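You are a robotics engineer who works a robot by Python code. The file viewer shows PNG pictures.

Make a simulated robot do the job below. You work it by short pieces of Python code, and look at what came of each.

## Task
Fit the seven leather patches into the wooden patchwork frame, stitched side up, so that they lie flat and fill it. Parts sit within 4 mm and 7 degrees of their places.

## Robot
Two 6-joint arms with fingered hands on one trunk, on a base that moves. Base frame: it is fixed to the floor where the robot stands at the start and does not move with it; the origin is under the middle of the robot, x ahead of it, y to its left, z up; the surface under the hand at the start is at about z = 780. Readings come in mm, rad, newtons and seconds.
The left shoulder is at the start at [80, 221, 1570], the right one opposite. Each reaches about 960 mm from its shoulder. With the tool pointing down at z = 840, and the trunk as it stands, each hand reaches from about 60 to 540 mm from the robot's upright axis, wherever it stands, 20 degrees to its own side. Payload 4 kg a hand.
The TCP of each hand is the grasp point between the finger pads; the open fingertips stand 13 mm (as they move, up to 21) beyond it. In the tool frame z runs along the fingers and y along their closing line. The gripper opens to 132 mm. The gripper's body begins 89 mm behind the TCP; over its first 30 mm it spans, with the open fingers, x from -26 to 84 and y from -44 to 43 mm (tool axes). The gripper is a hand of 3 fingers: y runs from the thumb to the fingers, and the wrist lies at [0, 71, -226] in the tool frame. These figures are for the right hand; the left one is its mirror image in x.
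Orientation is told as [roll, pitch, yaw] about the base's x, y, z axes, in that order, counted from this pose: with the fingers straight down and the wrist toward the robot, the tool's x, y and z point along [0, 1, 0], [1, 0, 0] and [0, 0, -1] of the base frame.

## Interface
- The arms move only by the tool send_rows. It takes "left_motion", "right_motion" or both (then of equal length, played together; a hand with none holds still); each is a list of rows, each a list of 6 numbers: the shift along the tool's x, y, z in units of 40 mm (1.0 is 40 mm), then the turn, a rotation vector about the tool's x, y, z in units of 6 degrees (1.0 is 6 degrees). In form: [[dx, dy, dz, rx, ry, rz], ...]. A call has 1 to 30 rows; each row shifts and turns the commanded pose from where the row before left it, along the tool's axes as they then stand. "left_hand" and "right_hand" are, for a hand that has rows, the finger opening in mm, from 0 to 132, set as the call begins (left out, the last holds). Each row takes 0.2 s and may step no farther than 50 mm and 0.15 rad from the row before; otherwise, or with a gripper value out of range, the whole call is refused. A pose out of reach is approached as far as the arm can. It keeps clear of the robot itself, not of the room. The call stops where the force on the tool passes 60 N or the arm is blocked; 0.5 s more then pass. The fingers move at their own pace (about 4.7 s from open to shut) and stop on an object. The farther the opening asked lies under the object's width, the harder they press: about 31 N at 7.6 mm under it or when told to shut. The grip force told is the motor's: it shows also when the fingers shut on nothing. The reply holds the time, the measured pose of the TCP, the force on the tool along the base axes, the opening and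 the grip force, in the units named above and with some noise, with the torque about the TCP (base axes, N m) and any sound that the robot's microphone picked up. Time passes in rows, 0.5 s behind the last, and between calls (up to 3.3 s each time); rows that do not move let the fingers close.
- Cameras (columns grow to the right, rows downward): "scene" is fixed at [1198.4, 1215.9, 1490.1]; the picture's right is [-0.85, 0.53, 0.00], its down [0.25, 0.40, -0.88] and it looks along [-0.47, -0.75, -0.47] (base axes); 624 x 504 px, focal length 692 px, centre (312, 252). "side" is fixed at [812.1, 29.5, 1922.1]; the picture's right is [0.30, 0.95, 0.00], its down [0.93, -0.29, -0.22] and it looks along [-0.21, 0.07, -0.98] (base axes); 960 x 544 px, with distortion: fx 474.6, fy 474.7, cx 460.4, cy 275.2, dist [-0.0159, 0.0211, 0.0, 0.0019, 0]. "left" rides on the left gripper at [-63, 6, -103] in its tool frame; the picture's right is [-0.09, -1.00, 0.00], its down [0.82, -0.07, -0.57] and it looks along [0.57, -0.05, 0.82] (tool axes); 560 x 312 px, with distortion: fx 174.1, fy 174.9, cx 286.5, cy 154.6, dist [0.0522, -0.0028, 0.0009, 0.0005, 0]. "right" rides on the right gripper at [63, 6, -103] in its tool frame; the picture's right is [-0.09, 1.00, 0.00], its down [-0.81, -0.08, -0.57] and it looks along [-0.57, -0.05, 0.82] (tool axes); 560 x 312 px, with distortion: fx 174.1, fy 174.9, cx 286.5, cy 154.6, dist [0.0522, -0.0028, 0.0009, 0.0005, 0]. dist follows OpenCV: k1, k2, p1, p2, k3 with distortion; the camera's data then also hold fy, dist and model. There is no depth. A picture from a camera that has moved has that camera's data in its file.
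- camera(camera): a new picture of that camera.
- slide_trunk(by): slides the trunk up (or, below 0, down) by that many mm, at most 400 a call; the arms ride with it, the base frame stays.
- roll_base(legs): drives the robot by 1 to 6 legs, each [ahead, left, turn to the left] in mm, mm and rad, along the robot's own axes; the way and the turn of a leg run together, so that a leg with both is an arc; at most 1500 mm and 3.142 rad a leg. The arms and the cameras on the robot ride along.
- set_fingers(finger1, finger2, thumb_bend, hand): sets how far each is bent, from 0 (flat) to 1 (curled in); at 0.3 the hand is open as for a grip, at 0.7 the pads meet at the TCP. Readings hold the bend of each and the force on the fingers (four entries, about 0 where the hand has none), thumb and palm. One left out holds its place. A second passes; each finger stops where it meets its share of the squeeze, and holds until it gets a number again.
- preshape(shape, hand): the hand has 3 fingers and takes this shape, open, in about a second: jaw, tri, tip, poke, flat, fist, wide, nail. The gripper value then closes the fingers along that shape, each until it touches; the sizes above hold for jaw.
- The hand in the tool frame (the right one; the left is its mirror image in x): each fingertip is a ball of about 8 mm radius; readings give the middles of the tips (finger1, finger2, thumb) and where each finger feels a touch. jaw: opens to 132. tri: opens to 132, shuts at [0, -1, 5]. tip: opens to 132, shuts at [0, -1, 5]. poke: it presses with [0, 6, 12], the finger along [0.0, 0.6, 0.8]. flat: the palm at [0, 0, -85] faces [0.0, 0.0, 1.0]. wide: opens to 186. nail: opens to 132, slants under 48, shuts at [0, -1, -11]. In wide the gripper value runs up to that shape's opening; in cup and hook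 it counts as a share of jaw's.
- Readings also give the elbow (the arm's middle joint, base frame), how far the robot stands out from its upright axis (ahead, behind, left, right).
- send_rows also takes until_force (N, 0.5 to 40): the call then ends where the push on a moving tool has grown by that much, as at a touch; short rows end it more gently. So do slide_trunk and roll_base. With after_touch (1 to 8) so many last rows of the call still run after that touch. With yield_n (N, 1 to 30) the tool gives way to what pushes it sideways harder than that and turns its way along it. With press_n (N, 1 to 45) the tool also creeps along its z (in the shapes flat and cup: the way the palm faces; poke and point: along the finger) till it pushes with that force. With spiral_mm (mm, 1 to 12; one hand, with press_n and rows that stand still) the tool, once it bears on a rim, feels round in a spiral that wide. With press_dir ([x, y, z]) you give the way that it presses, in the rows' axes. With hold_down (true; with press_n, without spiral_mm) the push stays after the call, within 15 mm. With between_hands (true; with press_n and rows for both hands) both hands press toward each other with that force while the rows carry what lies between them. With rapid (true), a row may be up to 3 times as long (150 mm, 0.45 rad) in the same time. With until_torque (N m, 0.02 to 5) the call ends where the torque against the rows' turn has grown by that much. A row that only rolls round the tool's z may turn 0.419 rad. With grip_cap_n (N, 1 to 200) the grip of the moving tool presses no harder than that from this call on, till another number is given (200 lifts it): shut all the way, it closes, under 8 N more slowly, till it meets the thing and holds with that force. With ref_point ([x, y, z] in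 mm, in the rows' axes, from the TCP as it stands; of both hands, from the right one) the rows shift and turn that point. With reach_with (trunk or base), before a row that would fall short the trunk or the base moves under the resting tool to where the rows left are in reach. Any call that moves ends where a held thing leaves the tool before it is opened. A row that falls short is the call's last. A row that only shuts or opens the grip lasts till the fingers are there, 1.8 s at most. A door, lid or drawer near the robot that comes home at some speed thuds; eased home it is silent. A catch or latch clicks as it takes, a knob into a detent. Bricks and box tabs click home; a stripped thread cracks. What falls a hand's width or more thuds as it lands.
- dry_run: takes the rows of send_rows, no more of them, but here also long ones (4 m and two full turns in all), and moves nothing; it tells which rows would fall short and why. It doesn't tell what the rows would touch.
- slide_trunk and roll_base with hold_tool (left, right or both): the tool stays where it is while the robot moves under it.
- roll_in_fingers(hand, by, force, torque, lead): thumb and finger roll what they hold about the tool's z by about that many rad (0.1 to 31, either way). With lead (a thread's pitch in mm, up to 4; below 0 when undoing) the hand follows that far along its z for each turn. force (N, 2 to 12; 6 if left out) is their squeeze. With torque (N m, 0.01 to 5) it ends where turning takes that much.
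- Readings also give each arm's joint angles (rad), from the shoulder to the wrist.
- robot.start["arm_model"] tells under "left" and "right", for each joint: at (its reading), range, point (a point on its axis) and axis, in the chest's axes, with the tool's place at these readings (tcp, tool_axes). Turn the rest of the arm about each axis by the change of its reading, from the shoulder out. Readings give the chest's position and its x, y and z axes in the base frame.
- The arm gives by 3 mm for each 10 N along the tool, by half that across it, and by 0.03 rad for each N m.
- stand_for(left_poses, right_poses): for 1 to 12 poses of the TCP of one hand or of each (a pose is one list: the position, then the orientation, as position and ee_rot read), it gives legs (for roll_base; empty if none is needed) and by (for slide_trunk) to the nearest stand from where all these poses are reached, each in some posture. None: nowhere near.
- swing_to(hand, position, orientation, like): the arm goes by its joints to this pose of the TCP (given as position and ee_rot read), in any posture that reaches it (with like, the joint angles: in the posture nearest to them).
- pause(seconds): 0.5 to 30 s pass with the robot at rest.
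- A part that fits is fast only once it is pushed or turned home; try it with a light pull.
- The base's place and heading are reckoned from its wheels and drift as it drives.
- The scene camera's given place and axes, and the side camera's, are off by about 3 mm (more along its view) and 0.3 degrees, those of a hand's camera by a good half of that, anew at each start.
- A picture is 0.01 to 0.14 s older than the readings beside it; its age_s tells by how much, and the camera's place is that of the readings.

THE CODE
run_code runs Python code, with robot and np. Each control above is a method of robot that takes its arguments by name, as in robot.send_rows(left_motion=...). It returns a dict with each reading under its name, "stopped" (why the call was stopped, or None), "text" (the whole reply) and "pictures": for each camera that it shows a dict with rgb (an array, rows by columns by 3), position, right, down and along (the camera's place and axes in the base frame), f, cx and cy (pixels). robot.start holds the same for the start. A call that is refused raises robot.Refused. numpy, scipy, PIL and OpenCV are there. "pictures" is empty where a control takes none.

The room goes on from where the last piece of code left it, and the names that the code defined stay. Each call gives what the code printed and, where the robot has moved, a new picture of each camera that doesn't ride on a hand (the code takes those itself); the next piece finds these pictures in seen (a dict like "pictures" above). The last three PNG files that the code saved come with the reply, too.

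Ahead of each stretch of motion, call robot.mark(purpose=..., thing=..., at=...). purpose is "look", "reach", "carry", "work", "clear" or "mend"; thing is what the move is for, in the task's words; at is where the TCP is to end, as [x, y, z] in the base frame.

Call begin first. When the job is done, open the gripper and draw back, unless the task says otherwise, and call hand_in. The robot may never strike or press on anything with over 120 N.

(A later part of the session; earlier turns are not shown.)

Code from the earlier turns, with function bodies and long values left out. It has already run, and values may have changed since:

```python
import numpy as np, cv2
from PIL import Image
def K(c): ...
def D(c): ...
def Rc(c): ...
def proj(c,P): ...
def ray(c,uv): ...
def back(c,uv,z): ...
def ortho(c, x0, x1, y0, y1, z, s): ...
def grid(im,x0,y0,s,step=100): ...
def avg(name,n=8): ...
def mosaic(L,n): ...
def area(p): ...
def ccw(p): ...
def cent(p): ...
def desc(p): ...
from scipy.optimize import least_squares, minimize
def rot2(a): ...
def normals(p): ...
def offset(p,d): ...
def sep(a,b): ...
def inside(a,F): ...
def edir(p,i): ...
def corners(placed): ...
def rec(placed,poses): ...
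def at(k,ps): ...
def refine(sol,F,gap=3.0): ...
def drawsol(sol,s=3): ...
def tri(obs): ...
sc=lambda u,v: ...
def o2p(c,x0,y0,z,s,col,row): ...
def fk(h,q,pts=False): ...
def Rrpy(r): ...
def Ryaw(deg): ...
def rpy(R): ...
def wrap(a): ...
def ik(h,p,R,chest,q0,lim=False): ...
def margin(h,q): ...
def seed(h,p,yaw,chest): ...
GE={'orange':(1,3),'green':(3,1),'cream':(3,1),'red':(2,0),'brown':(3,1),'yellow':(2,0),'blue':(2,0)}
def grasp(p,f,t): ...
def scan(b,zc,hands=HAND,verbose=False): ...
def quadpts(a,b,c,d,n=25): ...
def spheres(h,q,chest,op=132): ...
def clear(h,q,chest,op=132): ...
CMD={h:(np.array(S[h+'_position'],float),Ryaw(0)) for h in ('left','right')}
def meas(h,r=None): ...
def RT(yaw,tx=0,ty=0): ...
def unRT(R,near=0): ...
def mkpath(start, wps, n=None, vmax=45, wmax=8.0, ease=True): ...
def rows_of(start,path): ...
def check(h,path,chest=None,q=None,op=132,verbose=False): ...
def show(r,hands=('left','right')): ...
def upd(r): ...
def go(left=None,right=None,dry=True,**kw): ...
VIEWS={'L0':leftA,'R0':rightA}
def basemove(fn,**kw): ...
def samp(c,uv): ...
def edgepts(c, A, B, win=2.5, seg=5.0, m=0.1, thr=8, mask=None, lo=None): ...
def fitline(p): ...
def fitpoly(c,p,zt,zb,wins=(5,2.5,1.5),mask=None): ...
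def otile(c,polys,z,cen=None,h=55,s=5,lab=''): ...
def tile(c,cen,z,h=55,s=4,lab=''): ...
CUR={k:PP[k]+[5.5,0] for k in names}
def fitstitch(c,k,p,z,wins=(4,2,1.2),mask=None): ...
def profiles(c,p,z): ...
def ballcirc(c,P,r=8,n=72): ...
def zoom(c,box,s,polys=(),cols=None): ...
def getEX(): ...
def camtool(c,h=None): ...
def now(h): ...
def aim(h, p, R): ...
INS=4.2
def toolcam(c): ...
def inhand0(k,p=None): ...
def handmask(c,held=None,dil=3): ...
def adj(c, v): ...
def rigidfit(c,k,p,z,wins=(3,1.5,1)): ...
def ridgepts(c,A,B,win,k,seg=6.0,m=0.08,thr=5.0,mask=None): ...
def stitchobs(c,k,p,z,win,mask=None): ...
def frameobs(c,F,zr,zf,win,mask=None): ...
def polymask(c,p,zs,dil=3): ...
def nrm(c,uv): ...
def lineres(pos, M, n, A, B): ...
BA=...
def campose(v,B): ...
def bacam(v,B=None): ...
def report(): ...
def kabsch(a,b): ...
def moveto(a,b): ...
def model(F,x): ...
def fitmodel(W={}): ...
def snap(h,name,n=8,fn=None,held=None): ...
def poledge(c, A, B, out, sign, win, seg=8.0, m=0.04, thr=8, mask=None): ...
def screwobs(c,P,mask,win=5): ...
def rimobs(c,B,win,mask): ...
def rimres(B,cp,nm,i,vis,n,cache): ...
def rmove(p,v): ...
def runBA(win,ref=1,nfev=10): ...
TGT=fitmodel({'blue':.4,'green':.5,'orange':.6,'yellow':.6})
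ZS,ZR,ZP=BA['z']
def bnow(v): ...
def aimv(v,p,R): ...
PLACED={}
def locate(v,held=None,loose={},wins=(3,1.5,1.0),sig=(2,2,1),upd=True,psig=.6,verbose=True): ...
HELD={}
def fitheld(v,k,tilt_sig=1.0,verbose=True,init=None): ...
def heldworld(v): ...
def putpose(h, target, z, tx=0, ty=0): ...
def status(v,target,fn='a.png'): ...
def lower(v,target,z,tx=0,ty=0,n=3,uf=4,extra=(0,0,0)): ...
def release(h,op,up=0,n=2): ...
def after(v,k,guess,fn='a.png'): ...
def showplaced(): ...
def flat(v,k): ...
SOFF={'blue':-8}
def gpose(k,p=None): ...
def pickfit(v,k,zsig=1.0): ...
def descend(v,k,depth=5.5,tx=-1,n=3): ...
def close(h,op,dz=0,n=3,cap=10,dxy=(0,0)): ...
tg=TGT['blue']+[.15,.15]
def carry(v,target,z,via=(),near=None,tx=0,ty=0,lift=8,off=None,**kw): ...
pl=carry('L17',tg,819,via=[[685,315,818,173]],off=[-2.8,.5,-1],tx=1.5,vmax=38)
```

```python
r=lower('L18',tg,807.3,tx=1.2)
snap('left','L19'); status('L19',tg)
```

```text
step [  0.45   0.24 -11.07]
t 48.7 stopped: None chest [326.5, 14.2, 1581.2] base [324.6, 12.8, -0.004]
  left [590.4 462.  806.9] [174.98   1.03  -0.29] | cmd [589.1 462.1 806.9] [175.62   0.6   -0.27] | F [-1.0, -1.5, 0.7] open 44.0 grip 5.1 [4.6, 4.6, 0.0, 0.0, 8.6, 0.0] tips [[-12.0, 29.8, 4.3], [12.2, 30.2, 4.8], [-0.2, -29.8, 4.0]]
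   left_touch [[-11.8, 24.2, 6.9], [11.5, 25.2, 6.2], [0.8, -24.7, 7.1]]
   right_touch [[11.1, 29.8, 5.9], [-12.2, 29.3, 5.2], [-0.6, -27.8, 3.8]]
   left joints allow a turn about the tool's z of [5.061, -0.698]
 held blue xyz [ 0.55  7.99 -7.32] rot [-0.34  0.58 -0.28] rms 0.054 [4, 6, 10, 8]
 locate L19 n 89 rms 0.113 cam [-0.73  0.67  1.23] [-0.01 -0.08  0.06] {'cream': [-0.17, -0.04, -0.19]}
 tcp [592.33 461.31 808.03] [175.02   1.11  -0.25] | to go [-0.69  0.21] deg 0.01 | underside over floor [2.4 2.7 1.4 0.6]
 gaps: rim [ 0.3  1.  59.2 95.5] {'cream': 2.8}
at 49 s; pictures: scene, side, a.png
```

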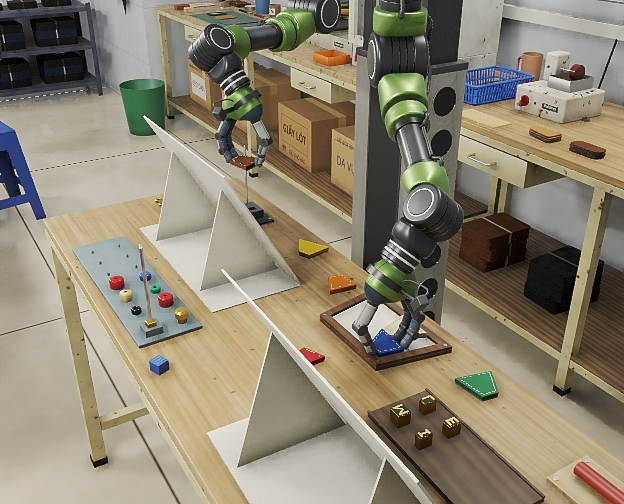

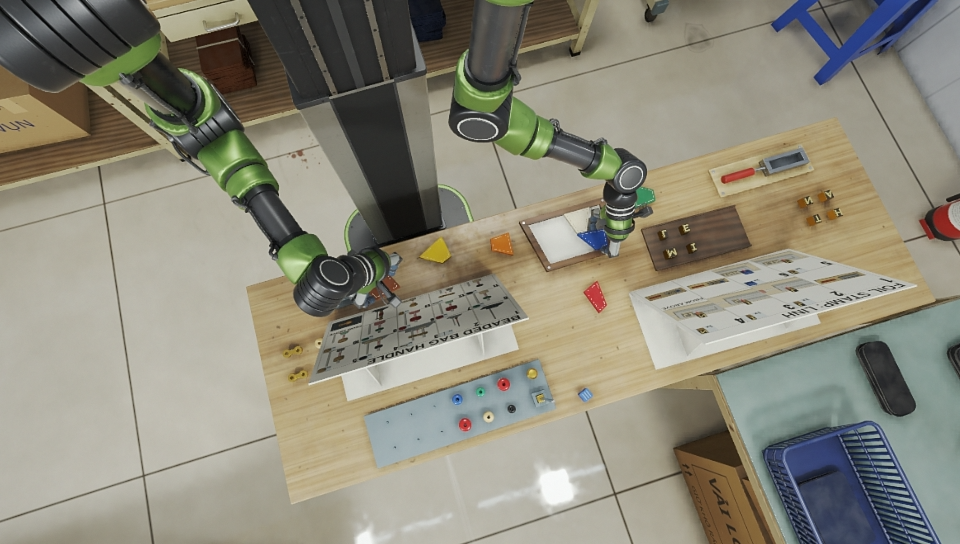

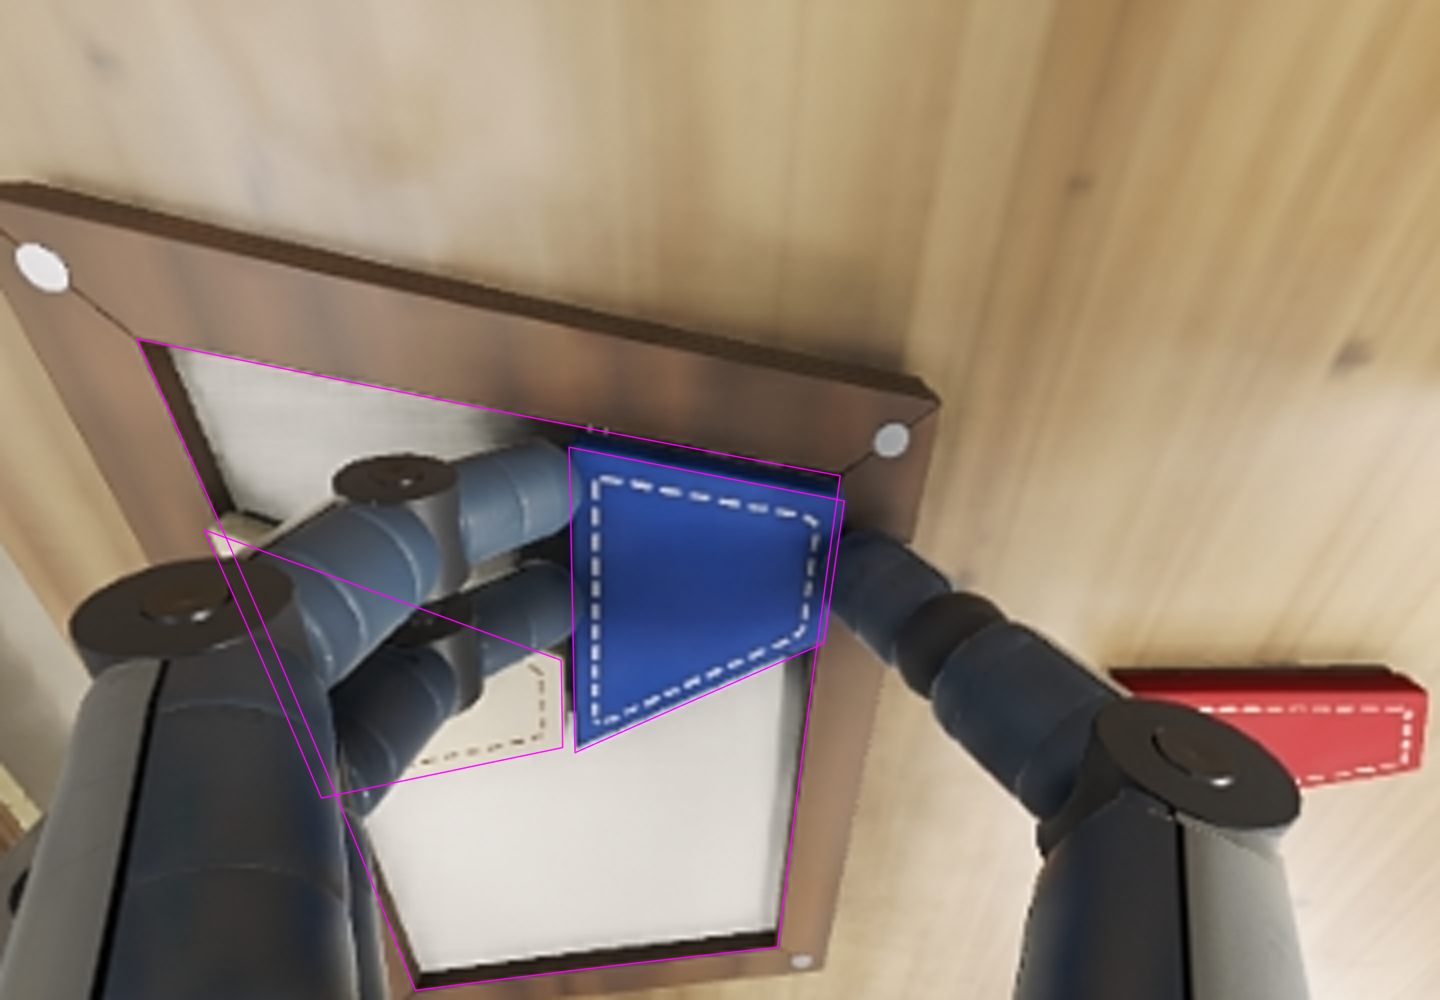

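```python
robot.mark(purpose='clear',thing='blue leather patch',at=[592,461,808])
r=release('left',53)
snap('left','L20'); after('L20','blue',TGT['blue']+[.7,0])
print(grasp(CUR['red'],*GE['red']))
g=gpose('red'); s,Rs=CMD['left']
pl=[(s+[0,0,14],Rs)]; pl+=mkpath(pl[-1],[[650,438,830,187],[*(np.r_[g[0],818]+[-2.5,1.5,-.5]),g[1]+360]])
q=check('left',pl,op=72,verbose=True); q=check('left',[(np.r_[g[0],796],RT(g[1]))],q=q,op=72)
print(robot.dry_run(left_motion=rows_of(CMD['left'],pl+[(np.r_[g[0],796],RT(g[1]))]))['text'])
```

```text
t 49.8 stopped: None chest [327.0, 14.3, 1581.2] base [324.7, 12.8, -0.004]
  left [592.  462.9 807. ] [174.98   1.03  -0.29] | cmd [589.1 462.1 806.9] [175.62   0.6   -0.27] | F [-0.8, -0.5, 1.0] open 51.9 grip 0.1 [0.0, 0.1, 0.1, 0.0, 0.8, 0.0] tips [[-11.5, 34.1, 4.8], [12.5, 33.9, 4.9], [0.4, -34.0, 3.9]]
   left_mean force [-0.91, -0.26, 1.27]
   left_touch [None, None, [2.6, -36.6, 14.1]]
   right_mean force [0.05, -0.11, -0.43]
   right_touch [[10.6, 28.7, 5.3], [-12.7, 29.7, 5.5], [0.5, -27.9, 3.8]]
   left joints allow a turn about the tool's z of [5.061, -0.698]
 locate L20 n 119 rms 0.124 cam [-0.64  0.38  1.3 ] [-0.05 -0.13  0.06] {'cream': [0.17, 0.02, -0.12], 'blue': [0.11, 0.34, 0.32]}
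   cream off [-0.37  0.5 ] deg -0.54 rim [0.5] {'blue': 2.7}
   blue off [0.81 0.34] deg 0.32 rim [0.3, 0.5] {'cream': 2.7}
   flat? blue dz -0.08 tilt [-0.9 -0.4] corners [ 0.3 -0.2 -0.7  0.3] [4, 6, 10, 8]
(array([725.17554443, 405.32441025]), np.float64(-158.1708865677152), np.float64(60.113909391349125), (np.float64(4.188992492589534), np.float64(4.18899249258952), np.float64(-1.3828609840260384)))
0 [589. 462. 821.] [ 1.12 -0.22  0.    1.41  0.77 -1.04  1.59] (96, 'sign2') 0.0
1 [606. 456. 825.] [ 1.04 -0.23  0.    1.43  0.75 -0.97  1.71] (83, 'sign2') 0.0
2 [641. 442. 830.] [ 0.88 -0.22  0.    1.44  0.68 -0.81  1.98] (61, 'sign2') 0.1
3 [674. 428. 829.] [ 0.73 -0.2   0.    1.42  0.54 -0.67  2.28] (44, 'sign2') 0.0
4 [707. 414. 823.] [ 0.59 -0.16  0.    1.36  0.33 -0.55  2.65] (42, 'sign2') 0.0
5 [723. 407. 818.] [ 0.53 -0.13  0.    1.32  0.19 -0.51  2.86] (44, 'sign2') 0.0
left n 6 margin (0.14, 6, 5) clear (42, 'sign2', 4) err 0.1 dq 0.37 q [ 0.53 -0.13  0.    1.32  0.19 -0.51  2.86]
left n 1 margin (0.16, 6, 0) clear (45, 'sign2', 0) err 0.0 dq 0.11 q [ 0.52 -0.09  0.    1.21  0.21 -0.43  2.85]
every row is in reach
left fingertips at the last pose, as now bent (base frame): [[691.0, 402.0, 792.0], [700.0, 380.0, 792.0], [759.0, 416.0, 794.0]]
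at 50 s; pictures: scene, side, a.png
```

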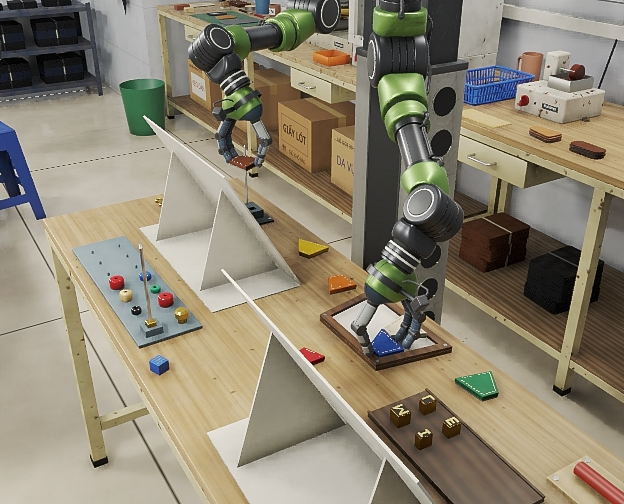

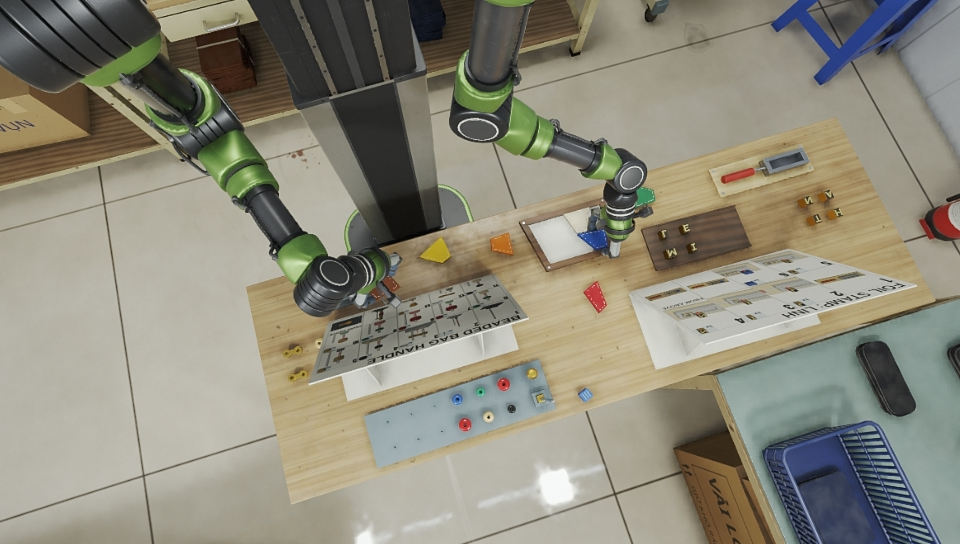

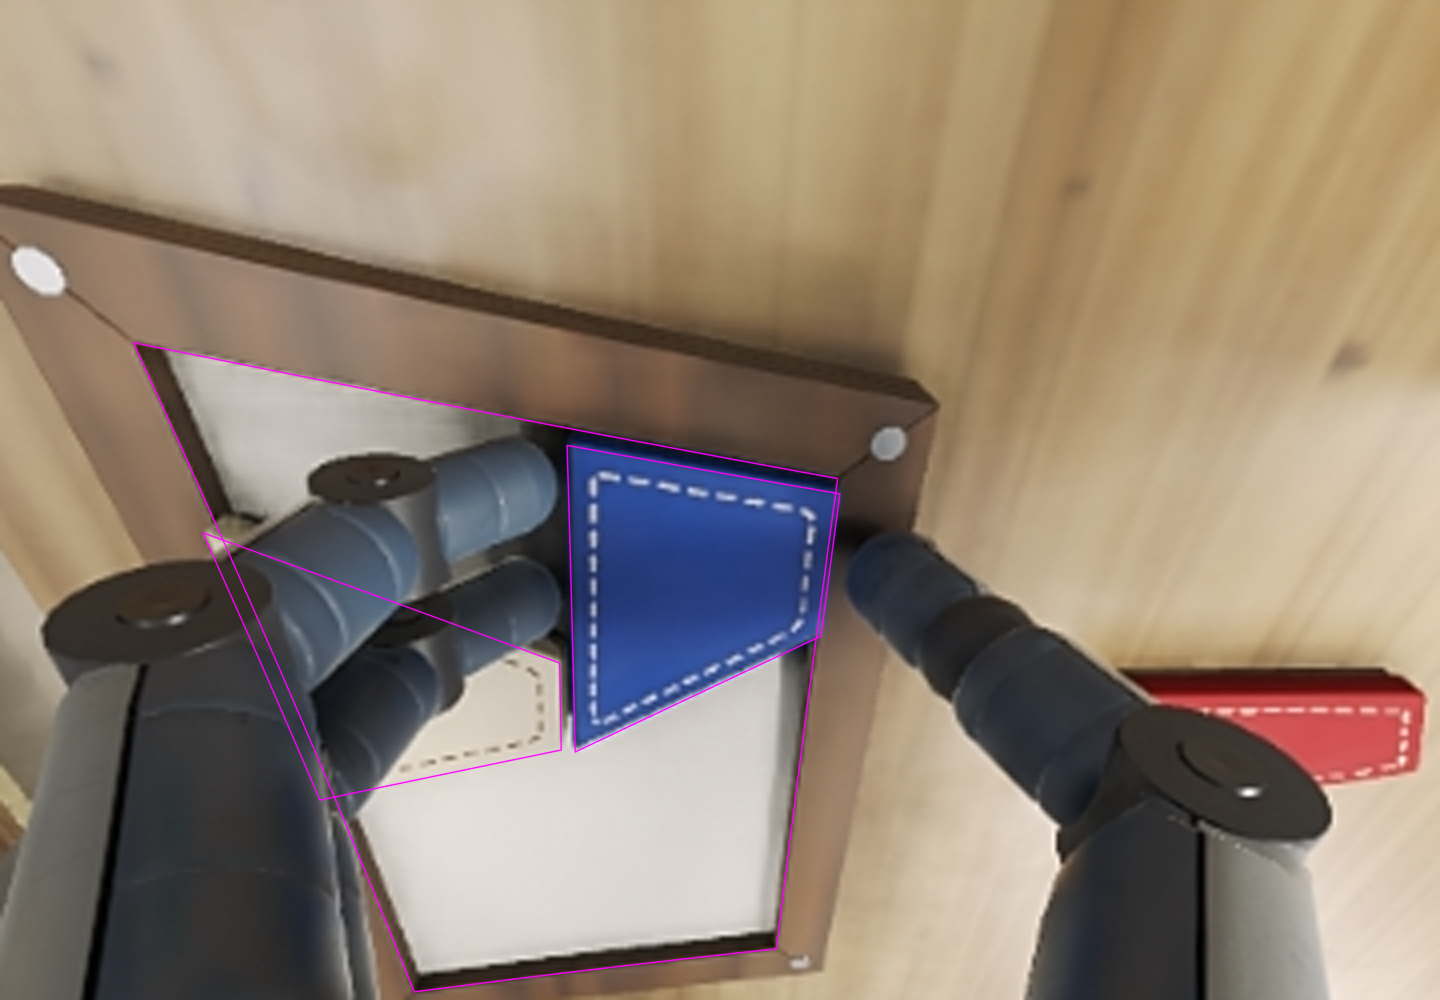

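```python
r=go(left=pl[:1])
robot.mark(purpose='reach',thing='red leather patch',at=[*g[0],797])
r=go(left=pl[1:],left_hand=71)
snap('left','L21',fn='a.png')
r=descend('L21','red',6.0)
snap('left','L22',fn='b.png'); p,z=pickfit('L22','red')
pt,Rt=bnow('L22'); print('patch grasp point in tool',(Rt.T@(np.r_[gpose('red',p)[0],z]-pt)).round(2))
```

```text
t 50.5 stopped: None chest [327.0, 14.0, 1581.2] base [324.7, 12.8, -0.004]
  left [591.3 461.5 820.7] [174.98   1.03  -0.29] | cmd [589.1 462.1 820.9] [175.62   0.6   -0.27] | F [0.1, -0.2, 0.1] open 52.6 grip 0.1 [0.1, 0.0, 0.0, 0.0, 0.1, 0.0] tips [[-11.5, 34.1, 4.8], [12.5, 33.9, 4.9], [-0.7, -34.9, 4.2]]
   right_touch [[11.1, 28.6, 4.5], [-12.3, 30.6, 5.5], [0.2, -28.4, 3.8]]
   left joints allow a turn about the tool's z of [5.061, -0.698]
t 52.1 stopped: None chest [327.2, 13.8, 1582.8] base [324.6, 12.8, -0.004]
  left [727.  403.7 818.3] [-158.31    0.29    0.23] | cmd [722.7 406.8 817.5] [-158.17    0.      0.  ] | F [0.3, -0.1, 0.2] open 70.2 grip 0.1 [0.0, 0.0, 0.0, 0.1, 0.1, 0.0] tips [[-11.7, 43.1, 5.1], [12.2, 42.4, 4.7], [-0.1, -44.3, 3.7]]
   right_touch [[10.5, 29.5, 5.0], [-12.2, 29.6, 5.4], [0.1, -27.7, 3.5]]
   left joints allow a turn about the tool's z of [6.109, 0.0]
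 pickfit red [725.2 405.9] -158.1 z 791.31 rms 0.083 [3, 8, 5, 7] tcp [727.9 404.9 819.4]
t 53.2 stopped: None chest [327.5, 13.9, 1582.8] base [324.6, 12.8, -0.004]
  left [722.9 406.9 796.6] [-158.36   -0.69    0.11] | cmd [720.  407.8 795.4] [-157.94   -1.26   -0.15] | F [0.3, -0.7, -0.3] open 70.2 grip 0.1 [0.1, 0.0, 0.0, 0.0, 0.1, 0.1] tips [[-11.7, 43.1, 5.1], [12.2, 42.4, 4.7], [-0.1, -44.3, 3.7]]
   right_touch [[10.6, 29.2, 5.0], [-12.1, 30.3, 5.4], [0.4, -27.5, 3.8]]
   left joints allow a turn about the tool's z of [5.934, 0.0]
 pickfit red [725.1 406. ] -158.2 z 792.01 rms 0.089 [3, 8, 5, 7] tcp [723.7 406.2 797.9]
patch grasp point in tool [ 0.72 -1.33  5.91]
at 53 s; pictures: scene, side, a.png, b.png
```

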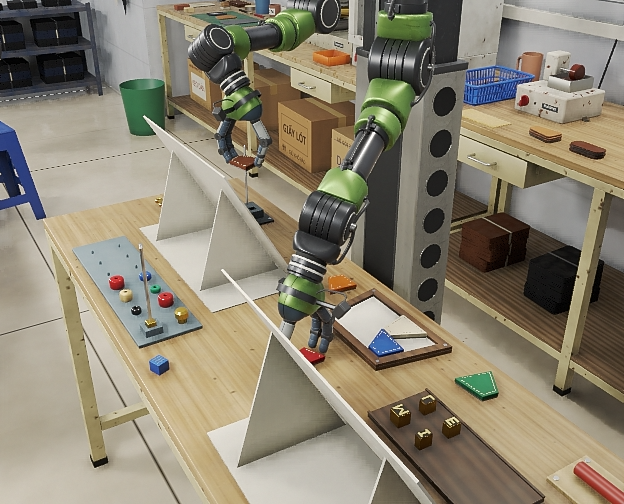

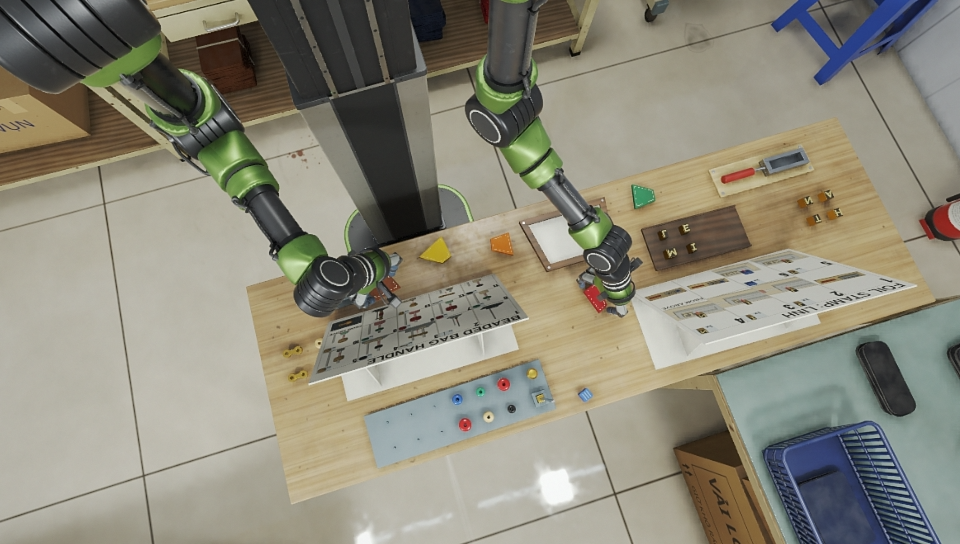

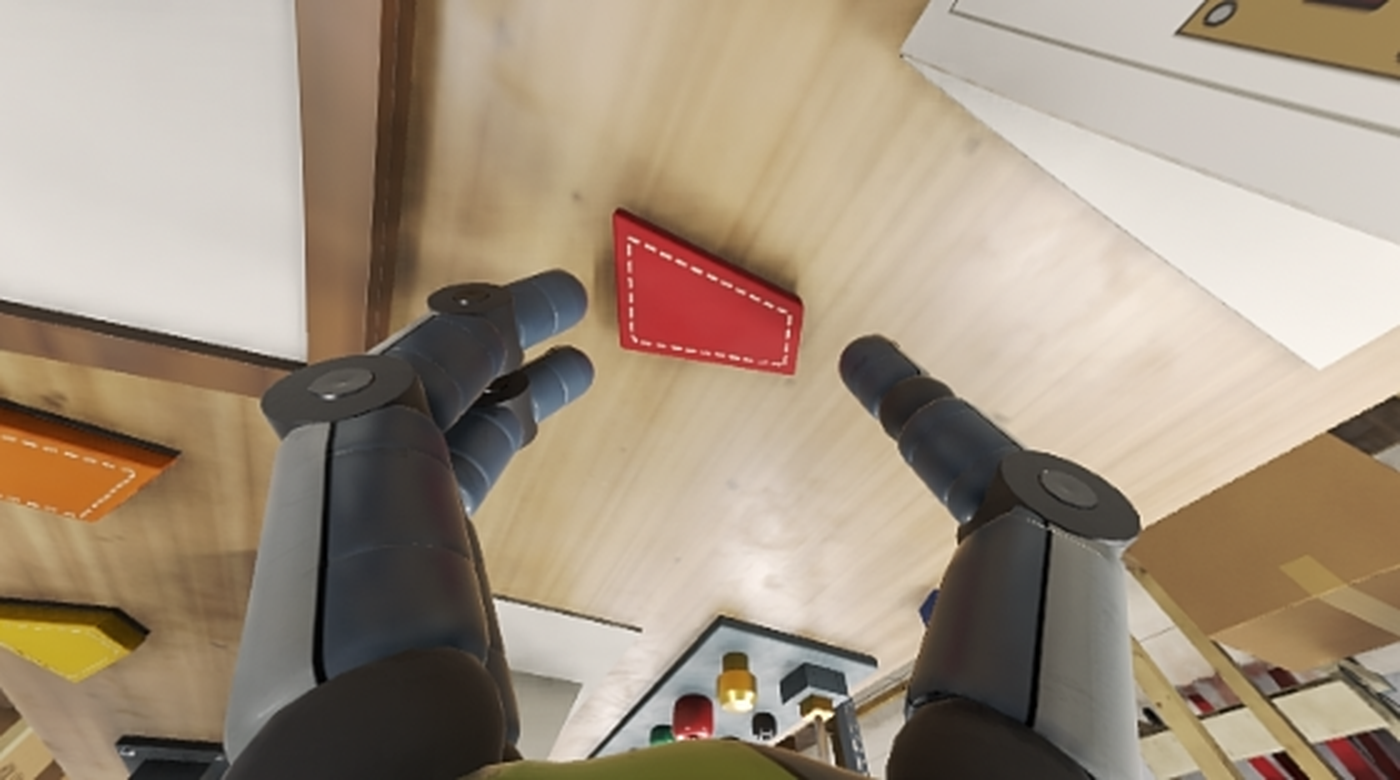

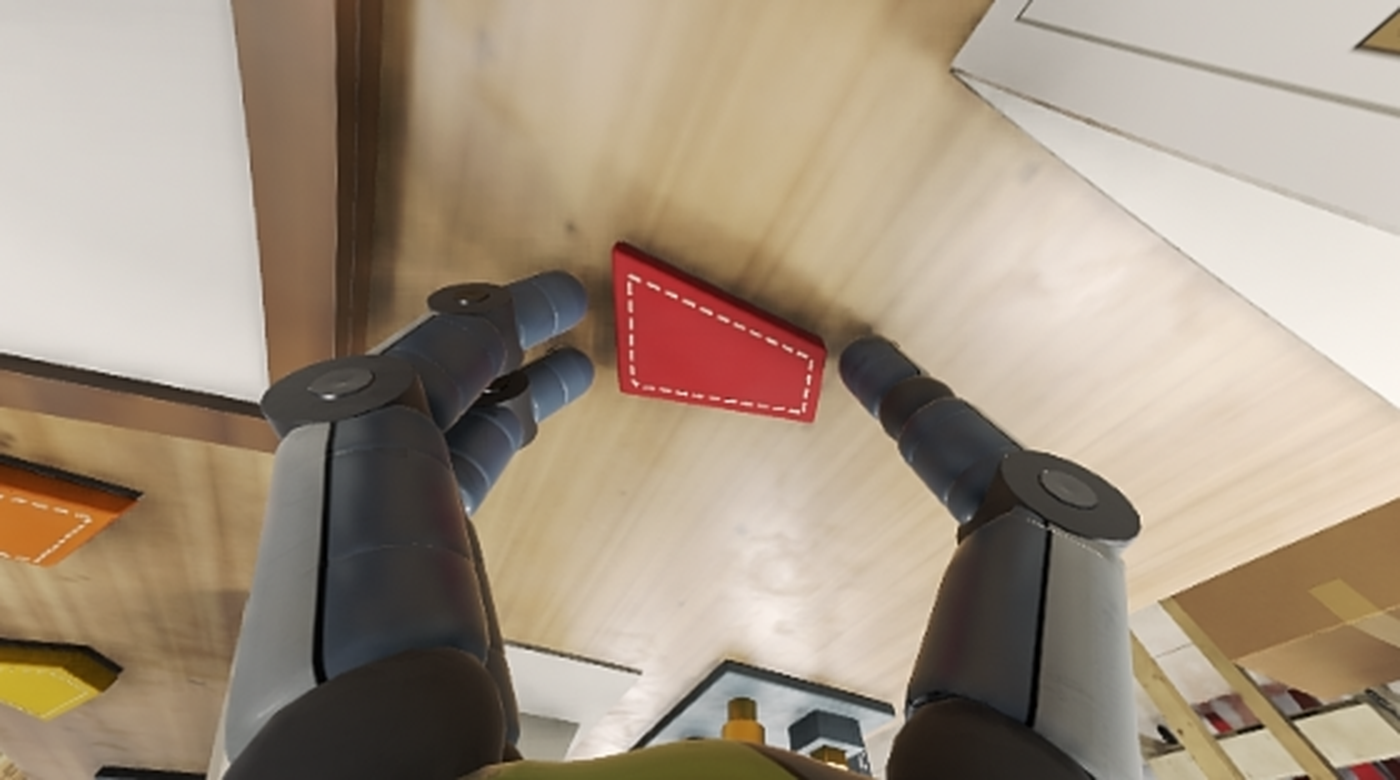

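```python
r=close('left',48,0,dxy=(.37*1.0,-.93*1.0))
snap('left','L23'); H=fitheld('L23','red',init=np.array([0,0,-6,0,0,0.]))
Image.fromarray(zoom(VIEWS['L23'],(200,60,380,200),5)).save('a.png')
def best(k,bias=(0,0),want=None):
    # place that shares the clearance between rim and the neighbours already laid
    F=offset(BA['F'],-.3); NF=normals(F); p0=TGT[k]
    def gaps(p):
        g=list(((NF*F).sum(1)-p@NF.T).ravel())
        for o,q in PLACED.items():
            if o==k or sep(p0,q)>5: continue
            for a,b in ((p,q),(q,p)):
                g+=[-inside(pt[None],b).min() for pt in a]
        return np.array(g)
    o=least_squares(lambda x:np.r_[np.exp(-gaps(rmove(p0,x))/1.0),(x[:2]-bias)*.35,x[2]*15],np.zeros(3)); p=rmove(p0,o.x)
    g=gaps(p); print(' best',k,o.x[:2].round(2),np.degrees(o.x[2]).round(2),g[g<5].round(1)); return p
tg=best('red')
pl=carry('L23',tg,820,via=[[670,400,820,150],[590,435,822,70]],near=0,off=[-2.3,.3,-.8],tx=-2,wmax=8.4)
print(robot.dry_run(left_motion=rows_of(CMD['left'],pl))['text'])
```

```text
t 54.4 stopped: None chest [327.4, 13.8, 1582.8] base [324.6, 12.8, -0.004]
  left [723.  406.  795.7] [-158.36   -0.69    0.11] | cmd [720.3 406.9 795.4] [-157.94   -1.26   -0.15] | F [-0.9, 0.5, 1.6] open 56.2 grip 9.6 [3.9, 3.9, 0.0, 0.0, 7.1, 0.0] tips [[-11.2, 36.8, 5.5], [12.7, 36.7, 4.9], [-0.3, -36.0, 4.0]]
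   left_mean force [-0.13, -0.25, 0.17]
   left_touch [[-12.3, 30.6, 5.9], [10.6, 30.5, 5.2], [1.0, -29.7, 5.0]]
   right_mean force [0.1, -0.17, -0.27]
   right_touch [[10.6, 28.9, 5.5], [-11.5, 30.1, 4.6], [0.7, -27.9, 3.5]]
   left joints allow a turn about the tool's z of [5.934, 0.0]
 held red xyz [ 0.88  0.07 -6.01] rot [ 0.09 -0.19 -0.1 ] rms 0.066 [3, 9, 6, 9]
 best red [ 0.6  -0.13] -0.12 [0.8 1.5 1.4 0.9 1.  1.5 1.5 1.  1.8 1.5 1.5]
left n 28 margin (0.12, 5, 18) clear (45, 'sign2', 0) err 0.1 dq 0.30 q [ 0.88 -0.11  0.    1.31 -0.53 -1.61 -0.88]
every row is in reach
left fingertips at the last pose, as now bent (base frame): [[571.0, 453.0, 816.0], [574.0, 477.0, 816.0], [500.0, 472.0, 814.0]]
at 54 s; pictures: scene, side, a.png
```

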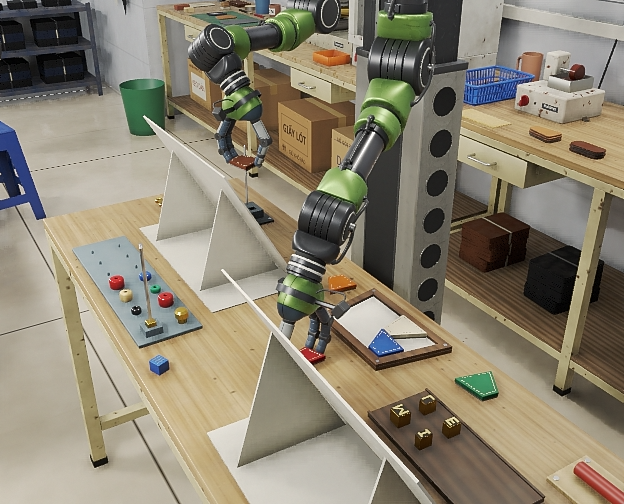

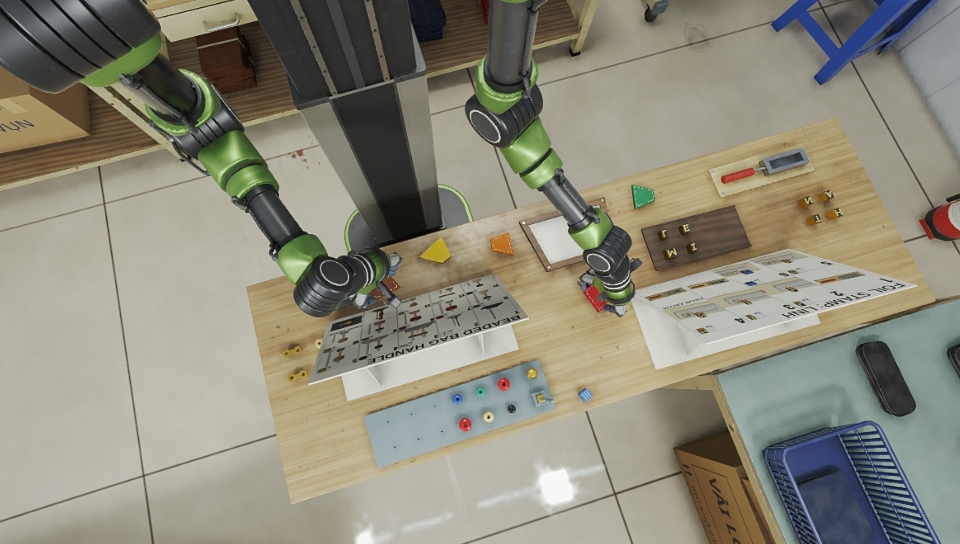

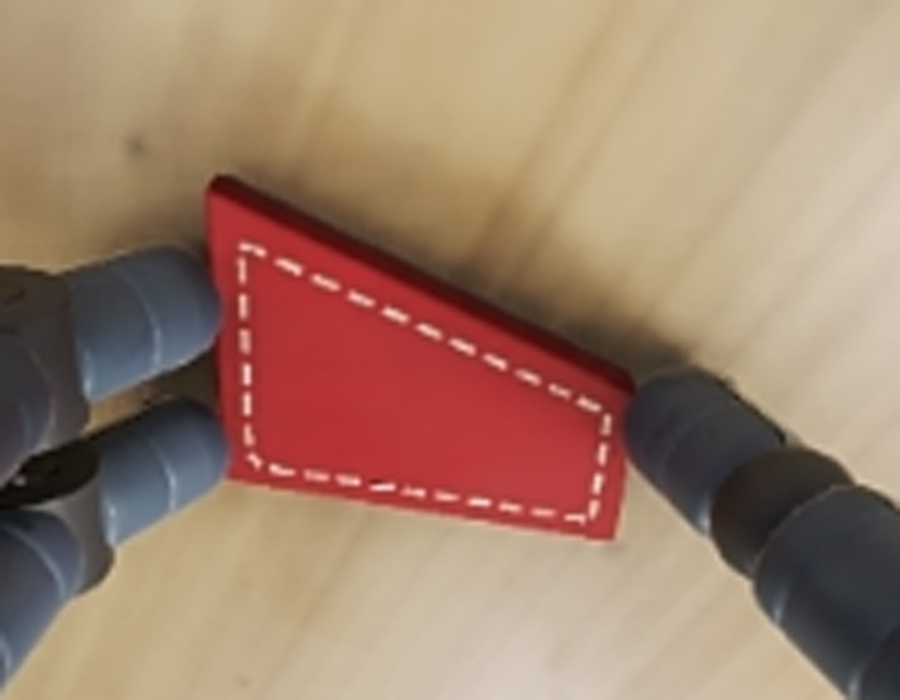

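```python
pl=carry('L23',tg,821,via=[[670,400,820,150],[590,435,822,70,-1]],near=0,off=[-2.3,.3,-.8],tx=-4,wmax=8.4)
r=go(left=pl)
snap('left','L24'); status('L24',tg)
```

```text
left n 28 margin (0.13, 5, 19) clear (45, 'sign2', 0) err 0.1 dq 0.30 q [ 0.9  -0.13  0.    1.34 -0.52 -1.59 -0.9 ]
t 60.6 stopped: None chest [327.2, 14.0, 1582.8] base [324.6, 12.8, -0.004]
  left [535.7 468.2 821.5] [-5.5  -4.35 -0.11] | cmd [532.6 469.5 820.2] [-5.24 -4.   -0.  ] | F [-0.4, 0.3, -0.2] open 56.1 grip 9.7 [4.7, 4.8, 0.0, 0.0, 9.3, 0.1] tips [[-11.2, 36.8, 5.5], [12.7, 36.7, 4.9], [-0.3, -36.0, 4.0]]
   left_touch [[-11.9, 30.9, 6.8], [11.7, 31.3, 6.5], [0.1, -30.2, 6.2]]
   right_touch [[11.4, 29.8, 5.0], [-12.0, 28.6, 4.3], [0.4, -28.4, 3.5]]
   left joints allow a turn about the tool's z of [1.571, -4.189]
 held red xyz [ 0.99  0.05 -6.47] rot [ 0.17  0.32 -0.07] rms 0.071 [3, 9, 6, 9]
 locate L24 n 59 rms 0.09 cam [-0.28 -0.79  0.38] [-0.05  0.04  0.08] {'cream': [0.03, 0.09, 0.19], 'blue': [0.01, -0.12, -0.14]}
 tcp [536.02 469.42 819.88] [-5.49 -4.32 -0.  ] | to go [-1.2  -0.22] deg 0.21 | underside over floor [12.5 12.6 16.7 16.8]
 gaps: rim [ 46.6   0.5   3.  121.4] {'cream': 1.9, 'blue': 0.4}
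at 61 s; pictures: scene, side, a.png
```

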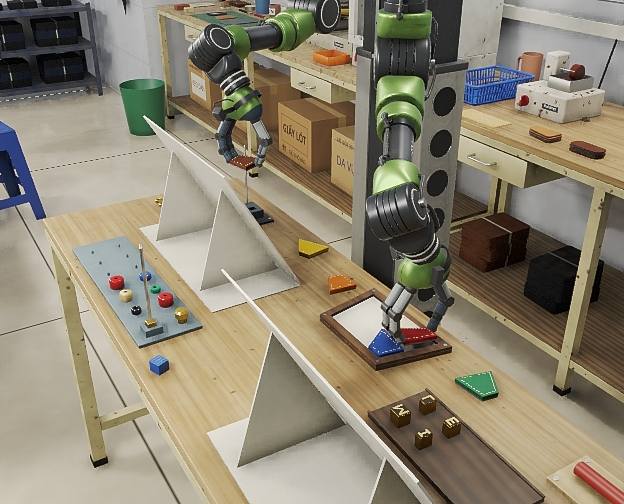

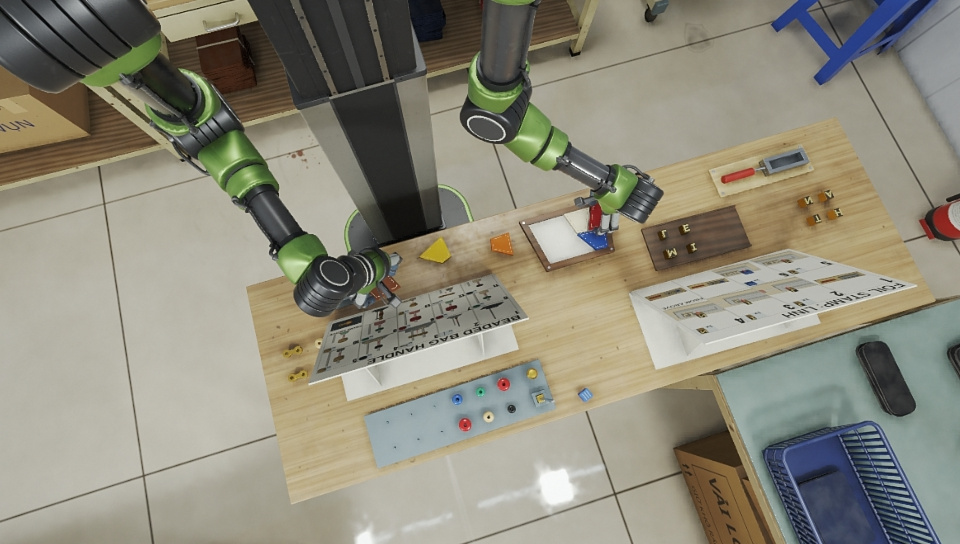

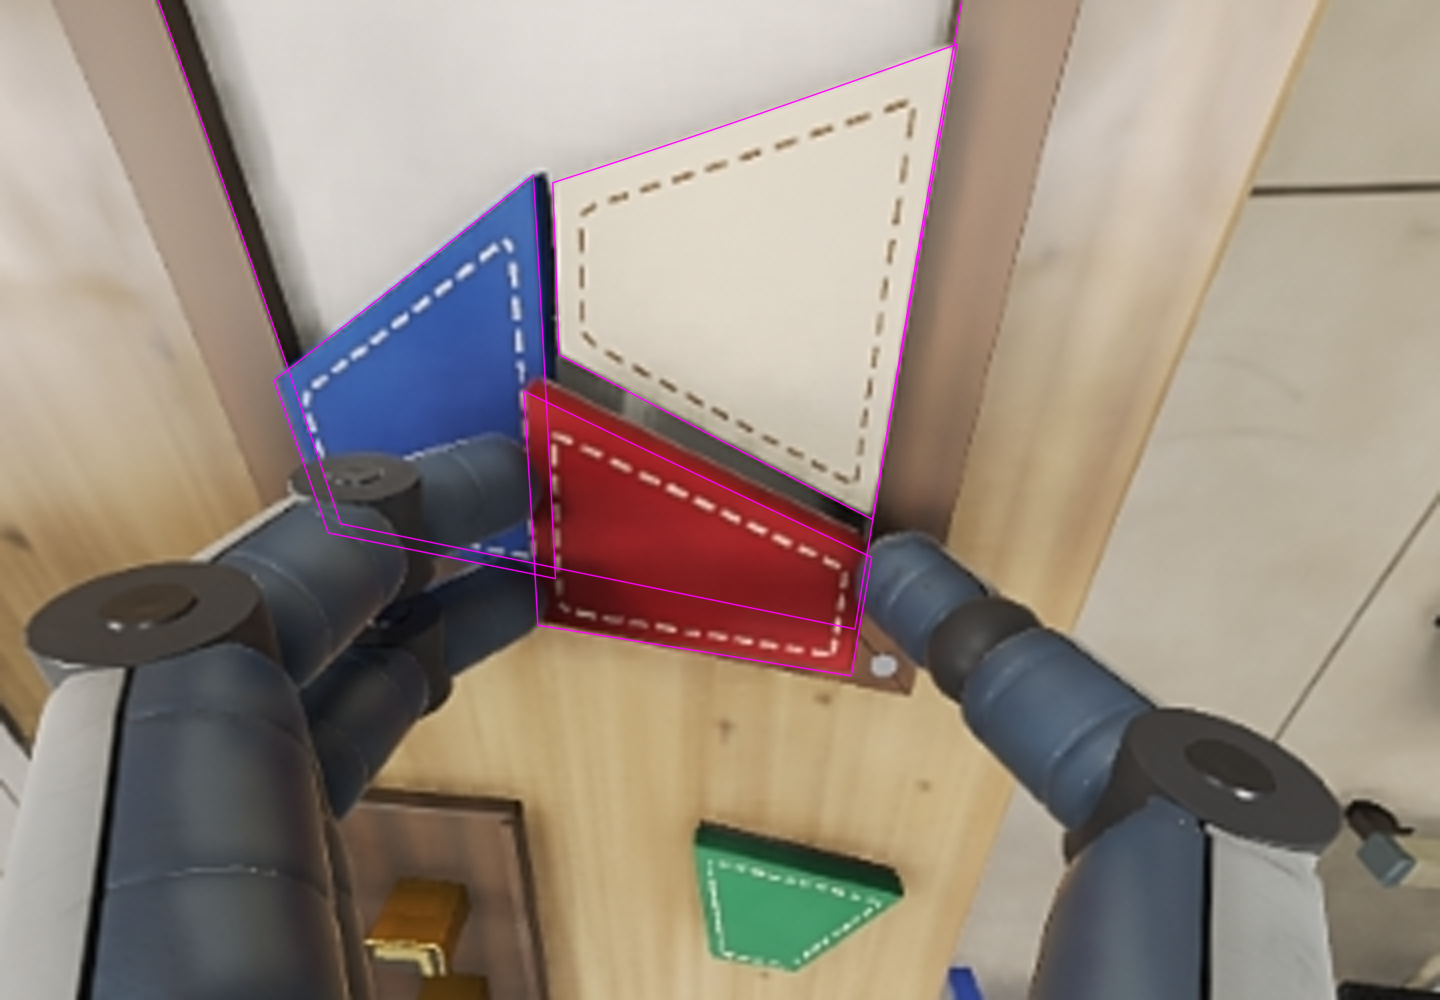

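```python
def lower(v,target,z,tx=0,ty=0,n=3,uf=4,extra=(0,0,0)):
    h=VIEWS[v]['hand']; p,R=putpose(h,target,z,tx,ty); w=aimv(v,p+extra,R); s=CMD[h][0]
    print(' step',(w[:3]-s).round(2))
    pl=[(np.r_[w[:2],s[2]+(w[2]-s[2])*(i+1)/n],RT(*w[3:])) for i in range(n)]
    return go(**{h:pl},**({'until_force':uf} if uf else {}))
tg=best('red')+[-.1,-.2]
r=lower('L24',tg,811.8,tx=-4.2)
snap('left','L25'); status('L25',tg)
```

```text
best red [ 0.63 -0.12] -0.06 [0.8 1.5 1.5 0.9 1.  1.4 1.4 1.  1.7 1.5 1.5]
 step [-1.24 -0.42 -8.08]
t 61.6 stopped: None chest [327.2, 14.2, 1582.8] base [324.6, 12.8, -0.004]
  left [532.8 467.7 812.2] [-5.44 -4.35 -0.  ] | cmd [531.4 469.1 812.1] [-4.96 -3.88  0.  ] | F [0.2, 0.0, 0.5] open 56.1 grip 10.1 [4.8, 4.8, 0.1, 0.0, 9.3, 0.0] tips [[-11.2, 36.8, 5.5], [12.7, 36.7, 4.9], [-0.3, -36.0, 4.0]]
   left_touch [[-12.3, 30.6, 6.0], [12.0, 31.3, 6.0], [0.2, -29.6, 5.8]]
   right_touch [[11.4, 28.3, 4.7], [-12.5, 29.8, 5.0], [-0.3, -28.1, 4.0]]
   left joints allow a turn about the tool's z of [1.571, -4.189]
 held red xyz [ 0.99  0.03 -6.46] rot [ 0.21  0.29 -0.06] rms 0.075 [3, 9, 6, 9]
 locate L25 n 70 rms 0.088 cam [-0.31  1.38 -0.57] [-0.1   0.04  0.05] {'cream': [0.03, -0.1, 0.09], 'blue': [0.04, -0.02, 0.09]}
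 tcp [534.84 468.96 812.3 ] [-5.35 -4.26  0.09] | to go [-0.08  0.04] deg 0.12 | underside over floor [5.  5.  9.  9.2]
 gaps: rim [ 47.9   1.3   1.8 121.2] {'cream': 1.0, 'blue': 1.6}
at 62 s; pictures: scene, side, a.png
```

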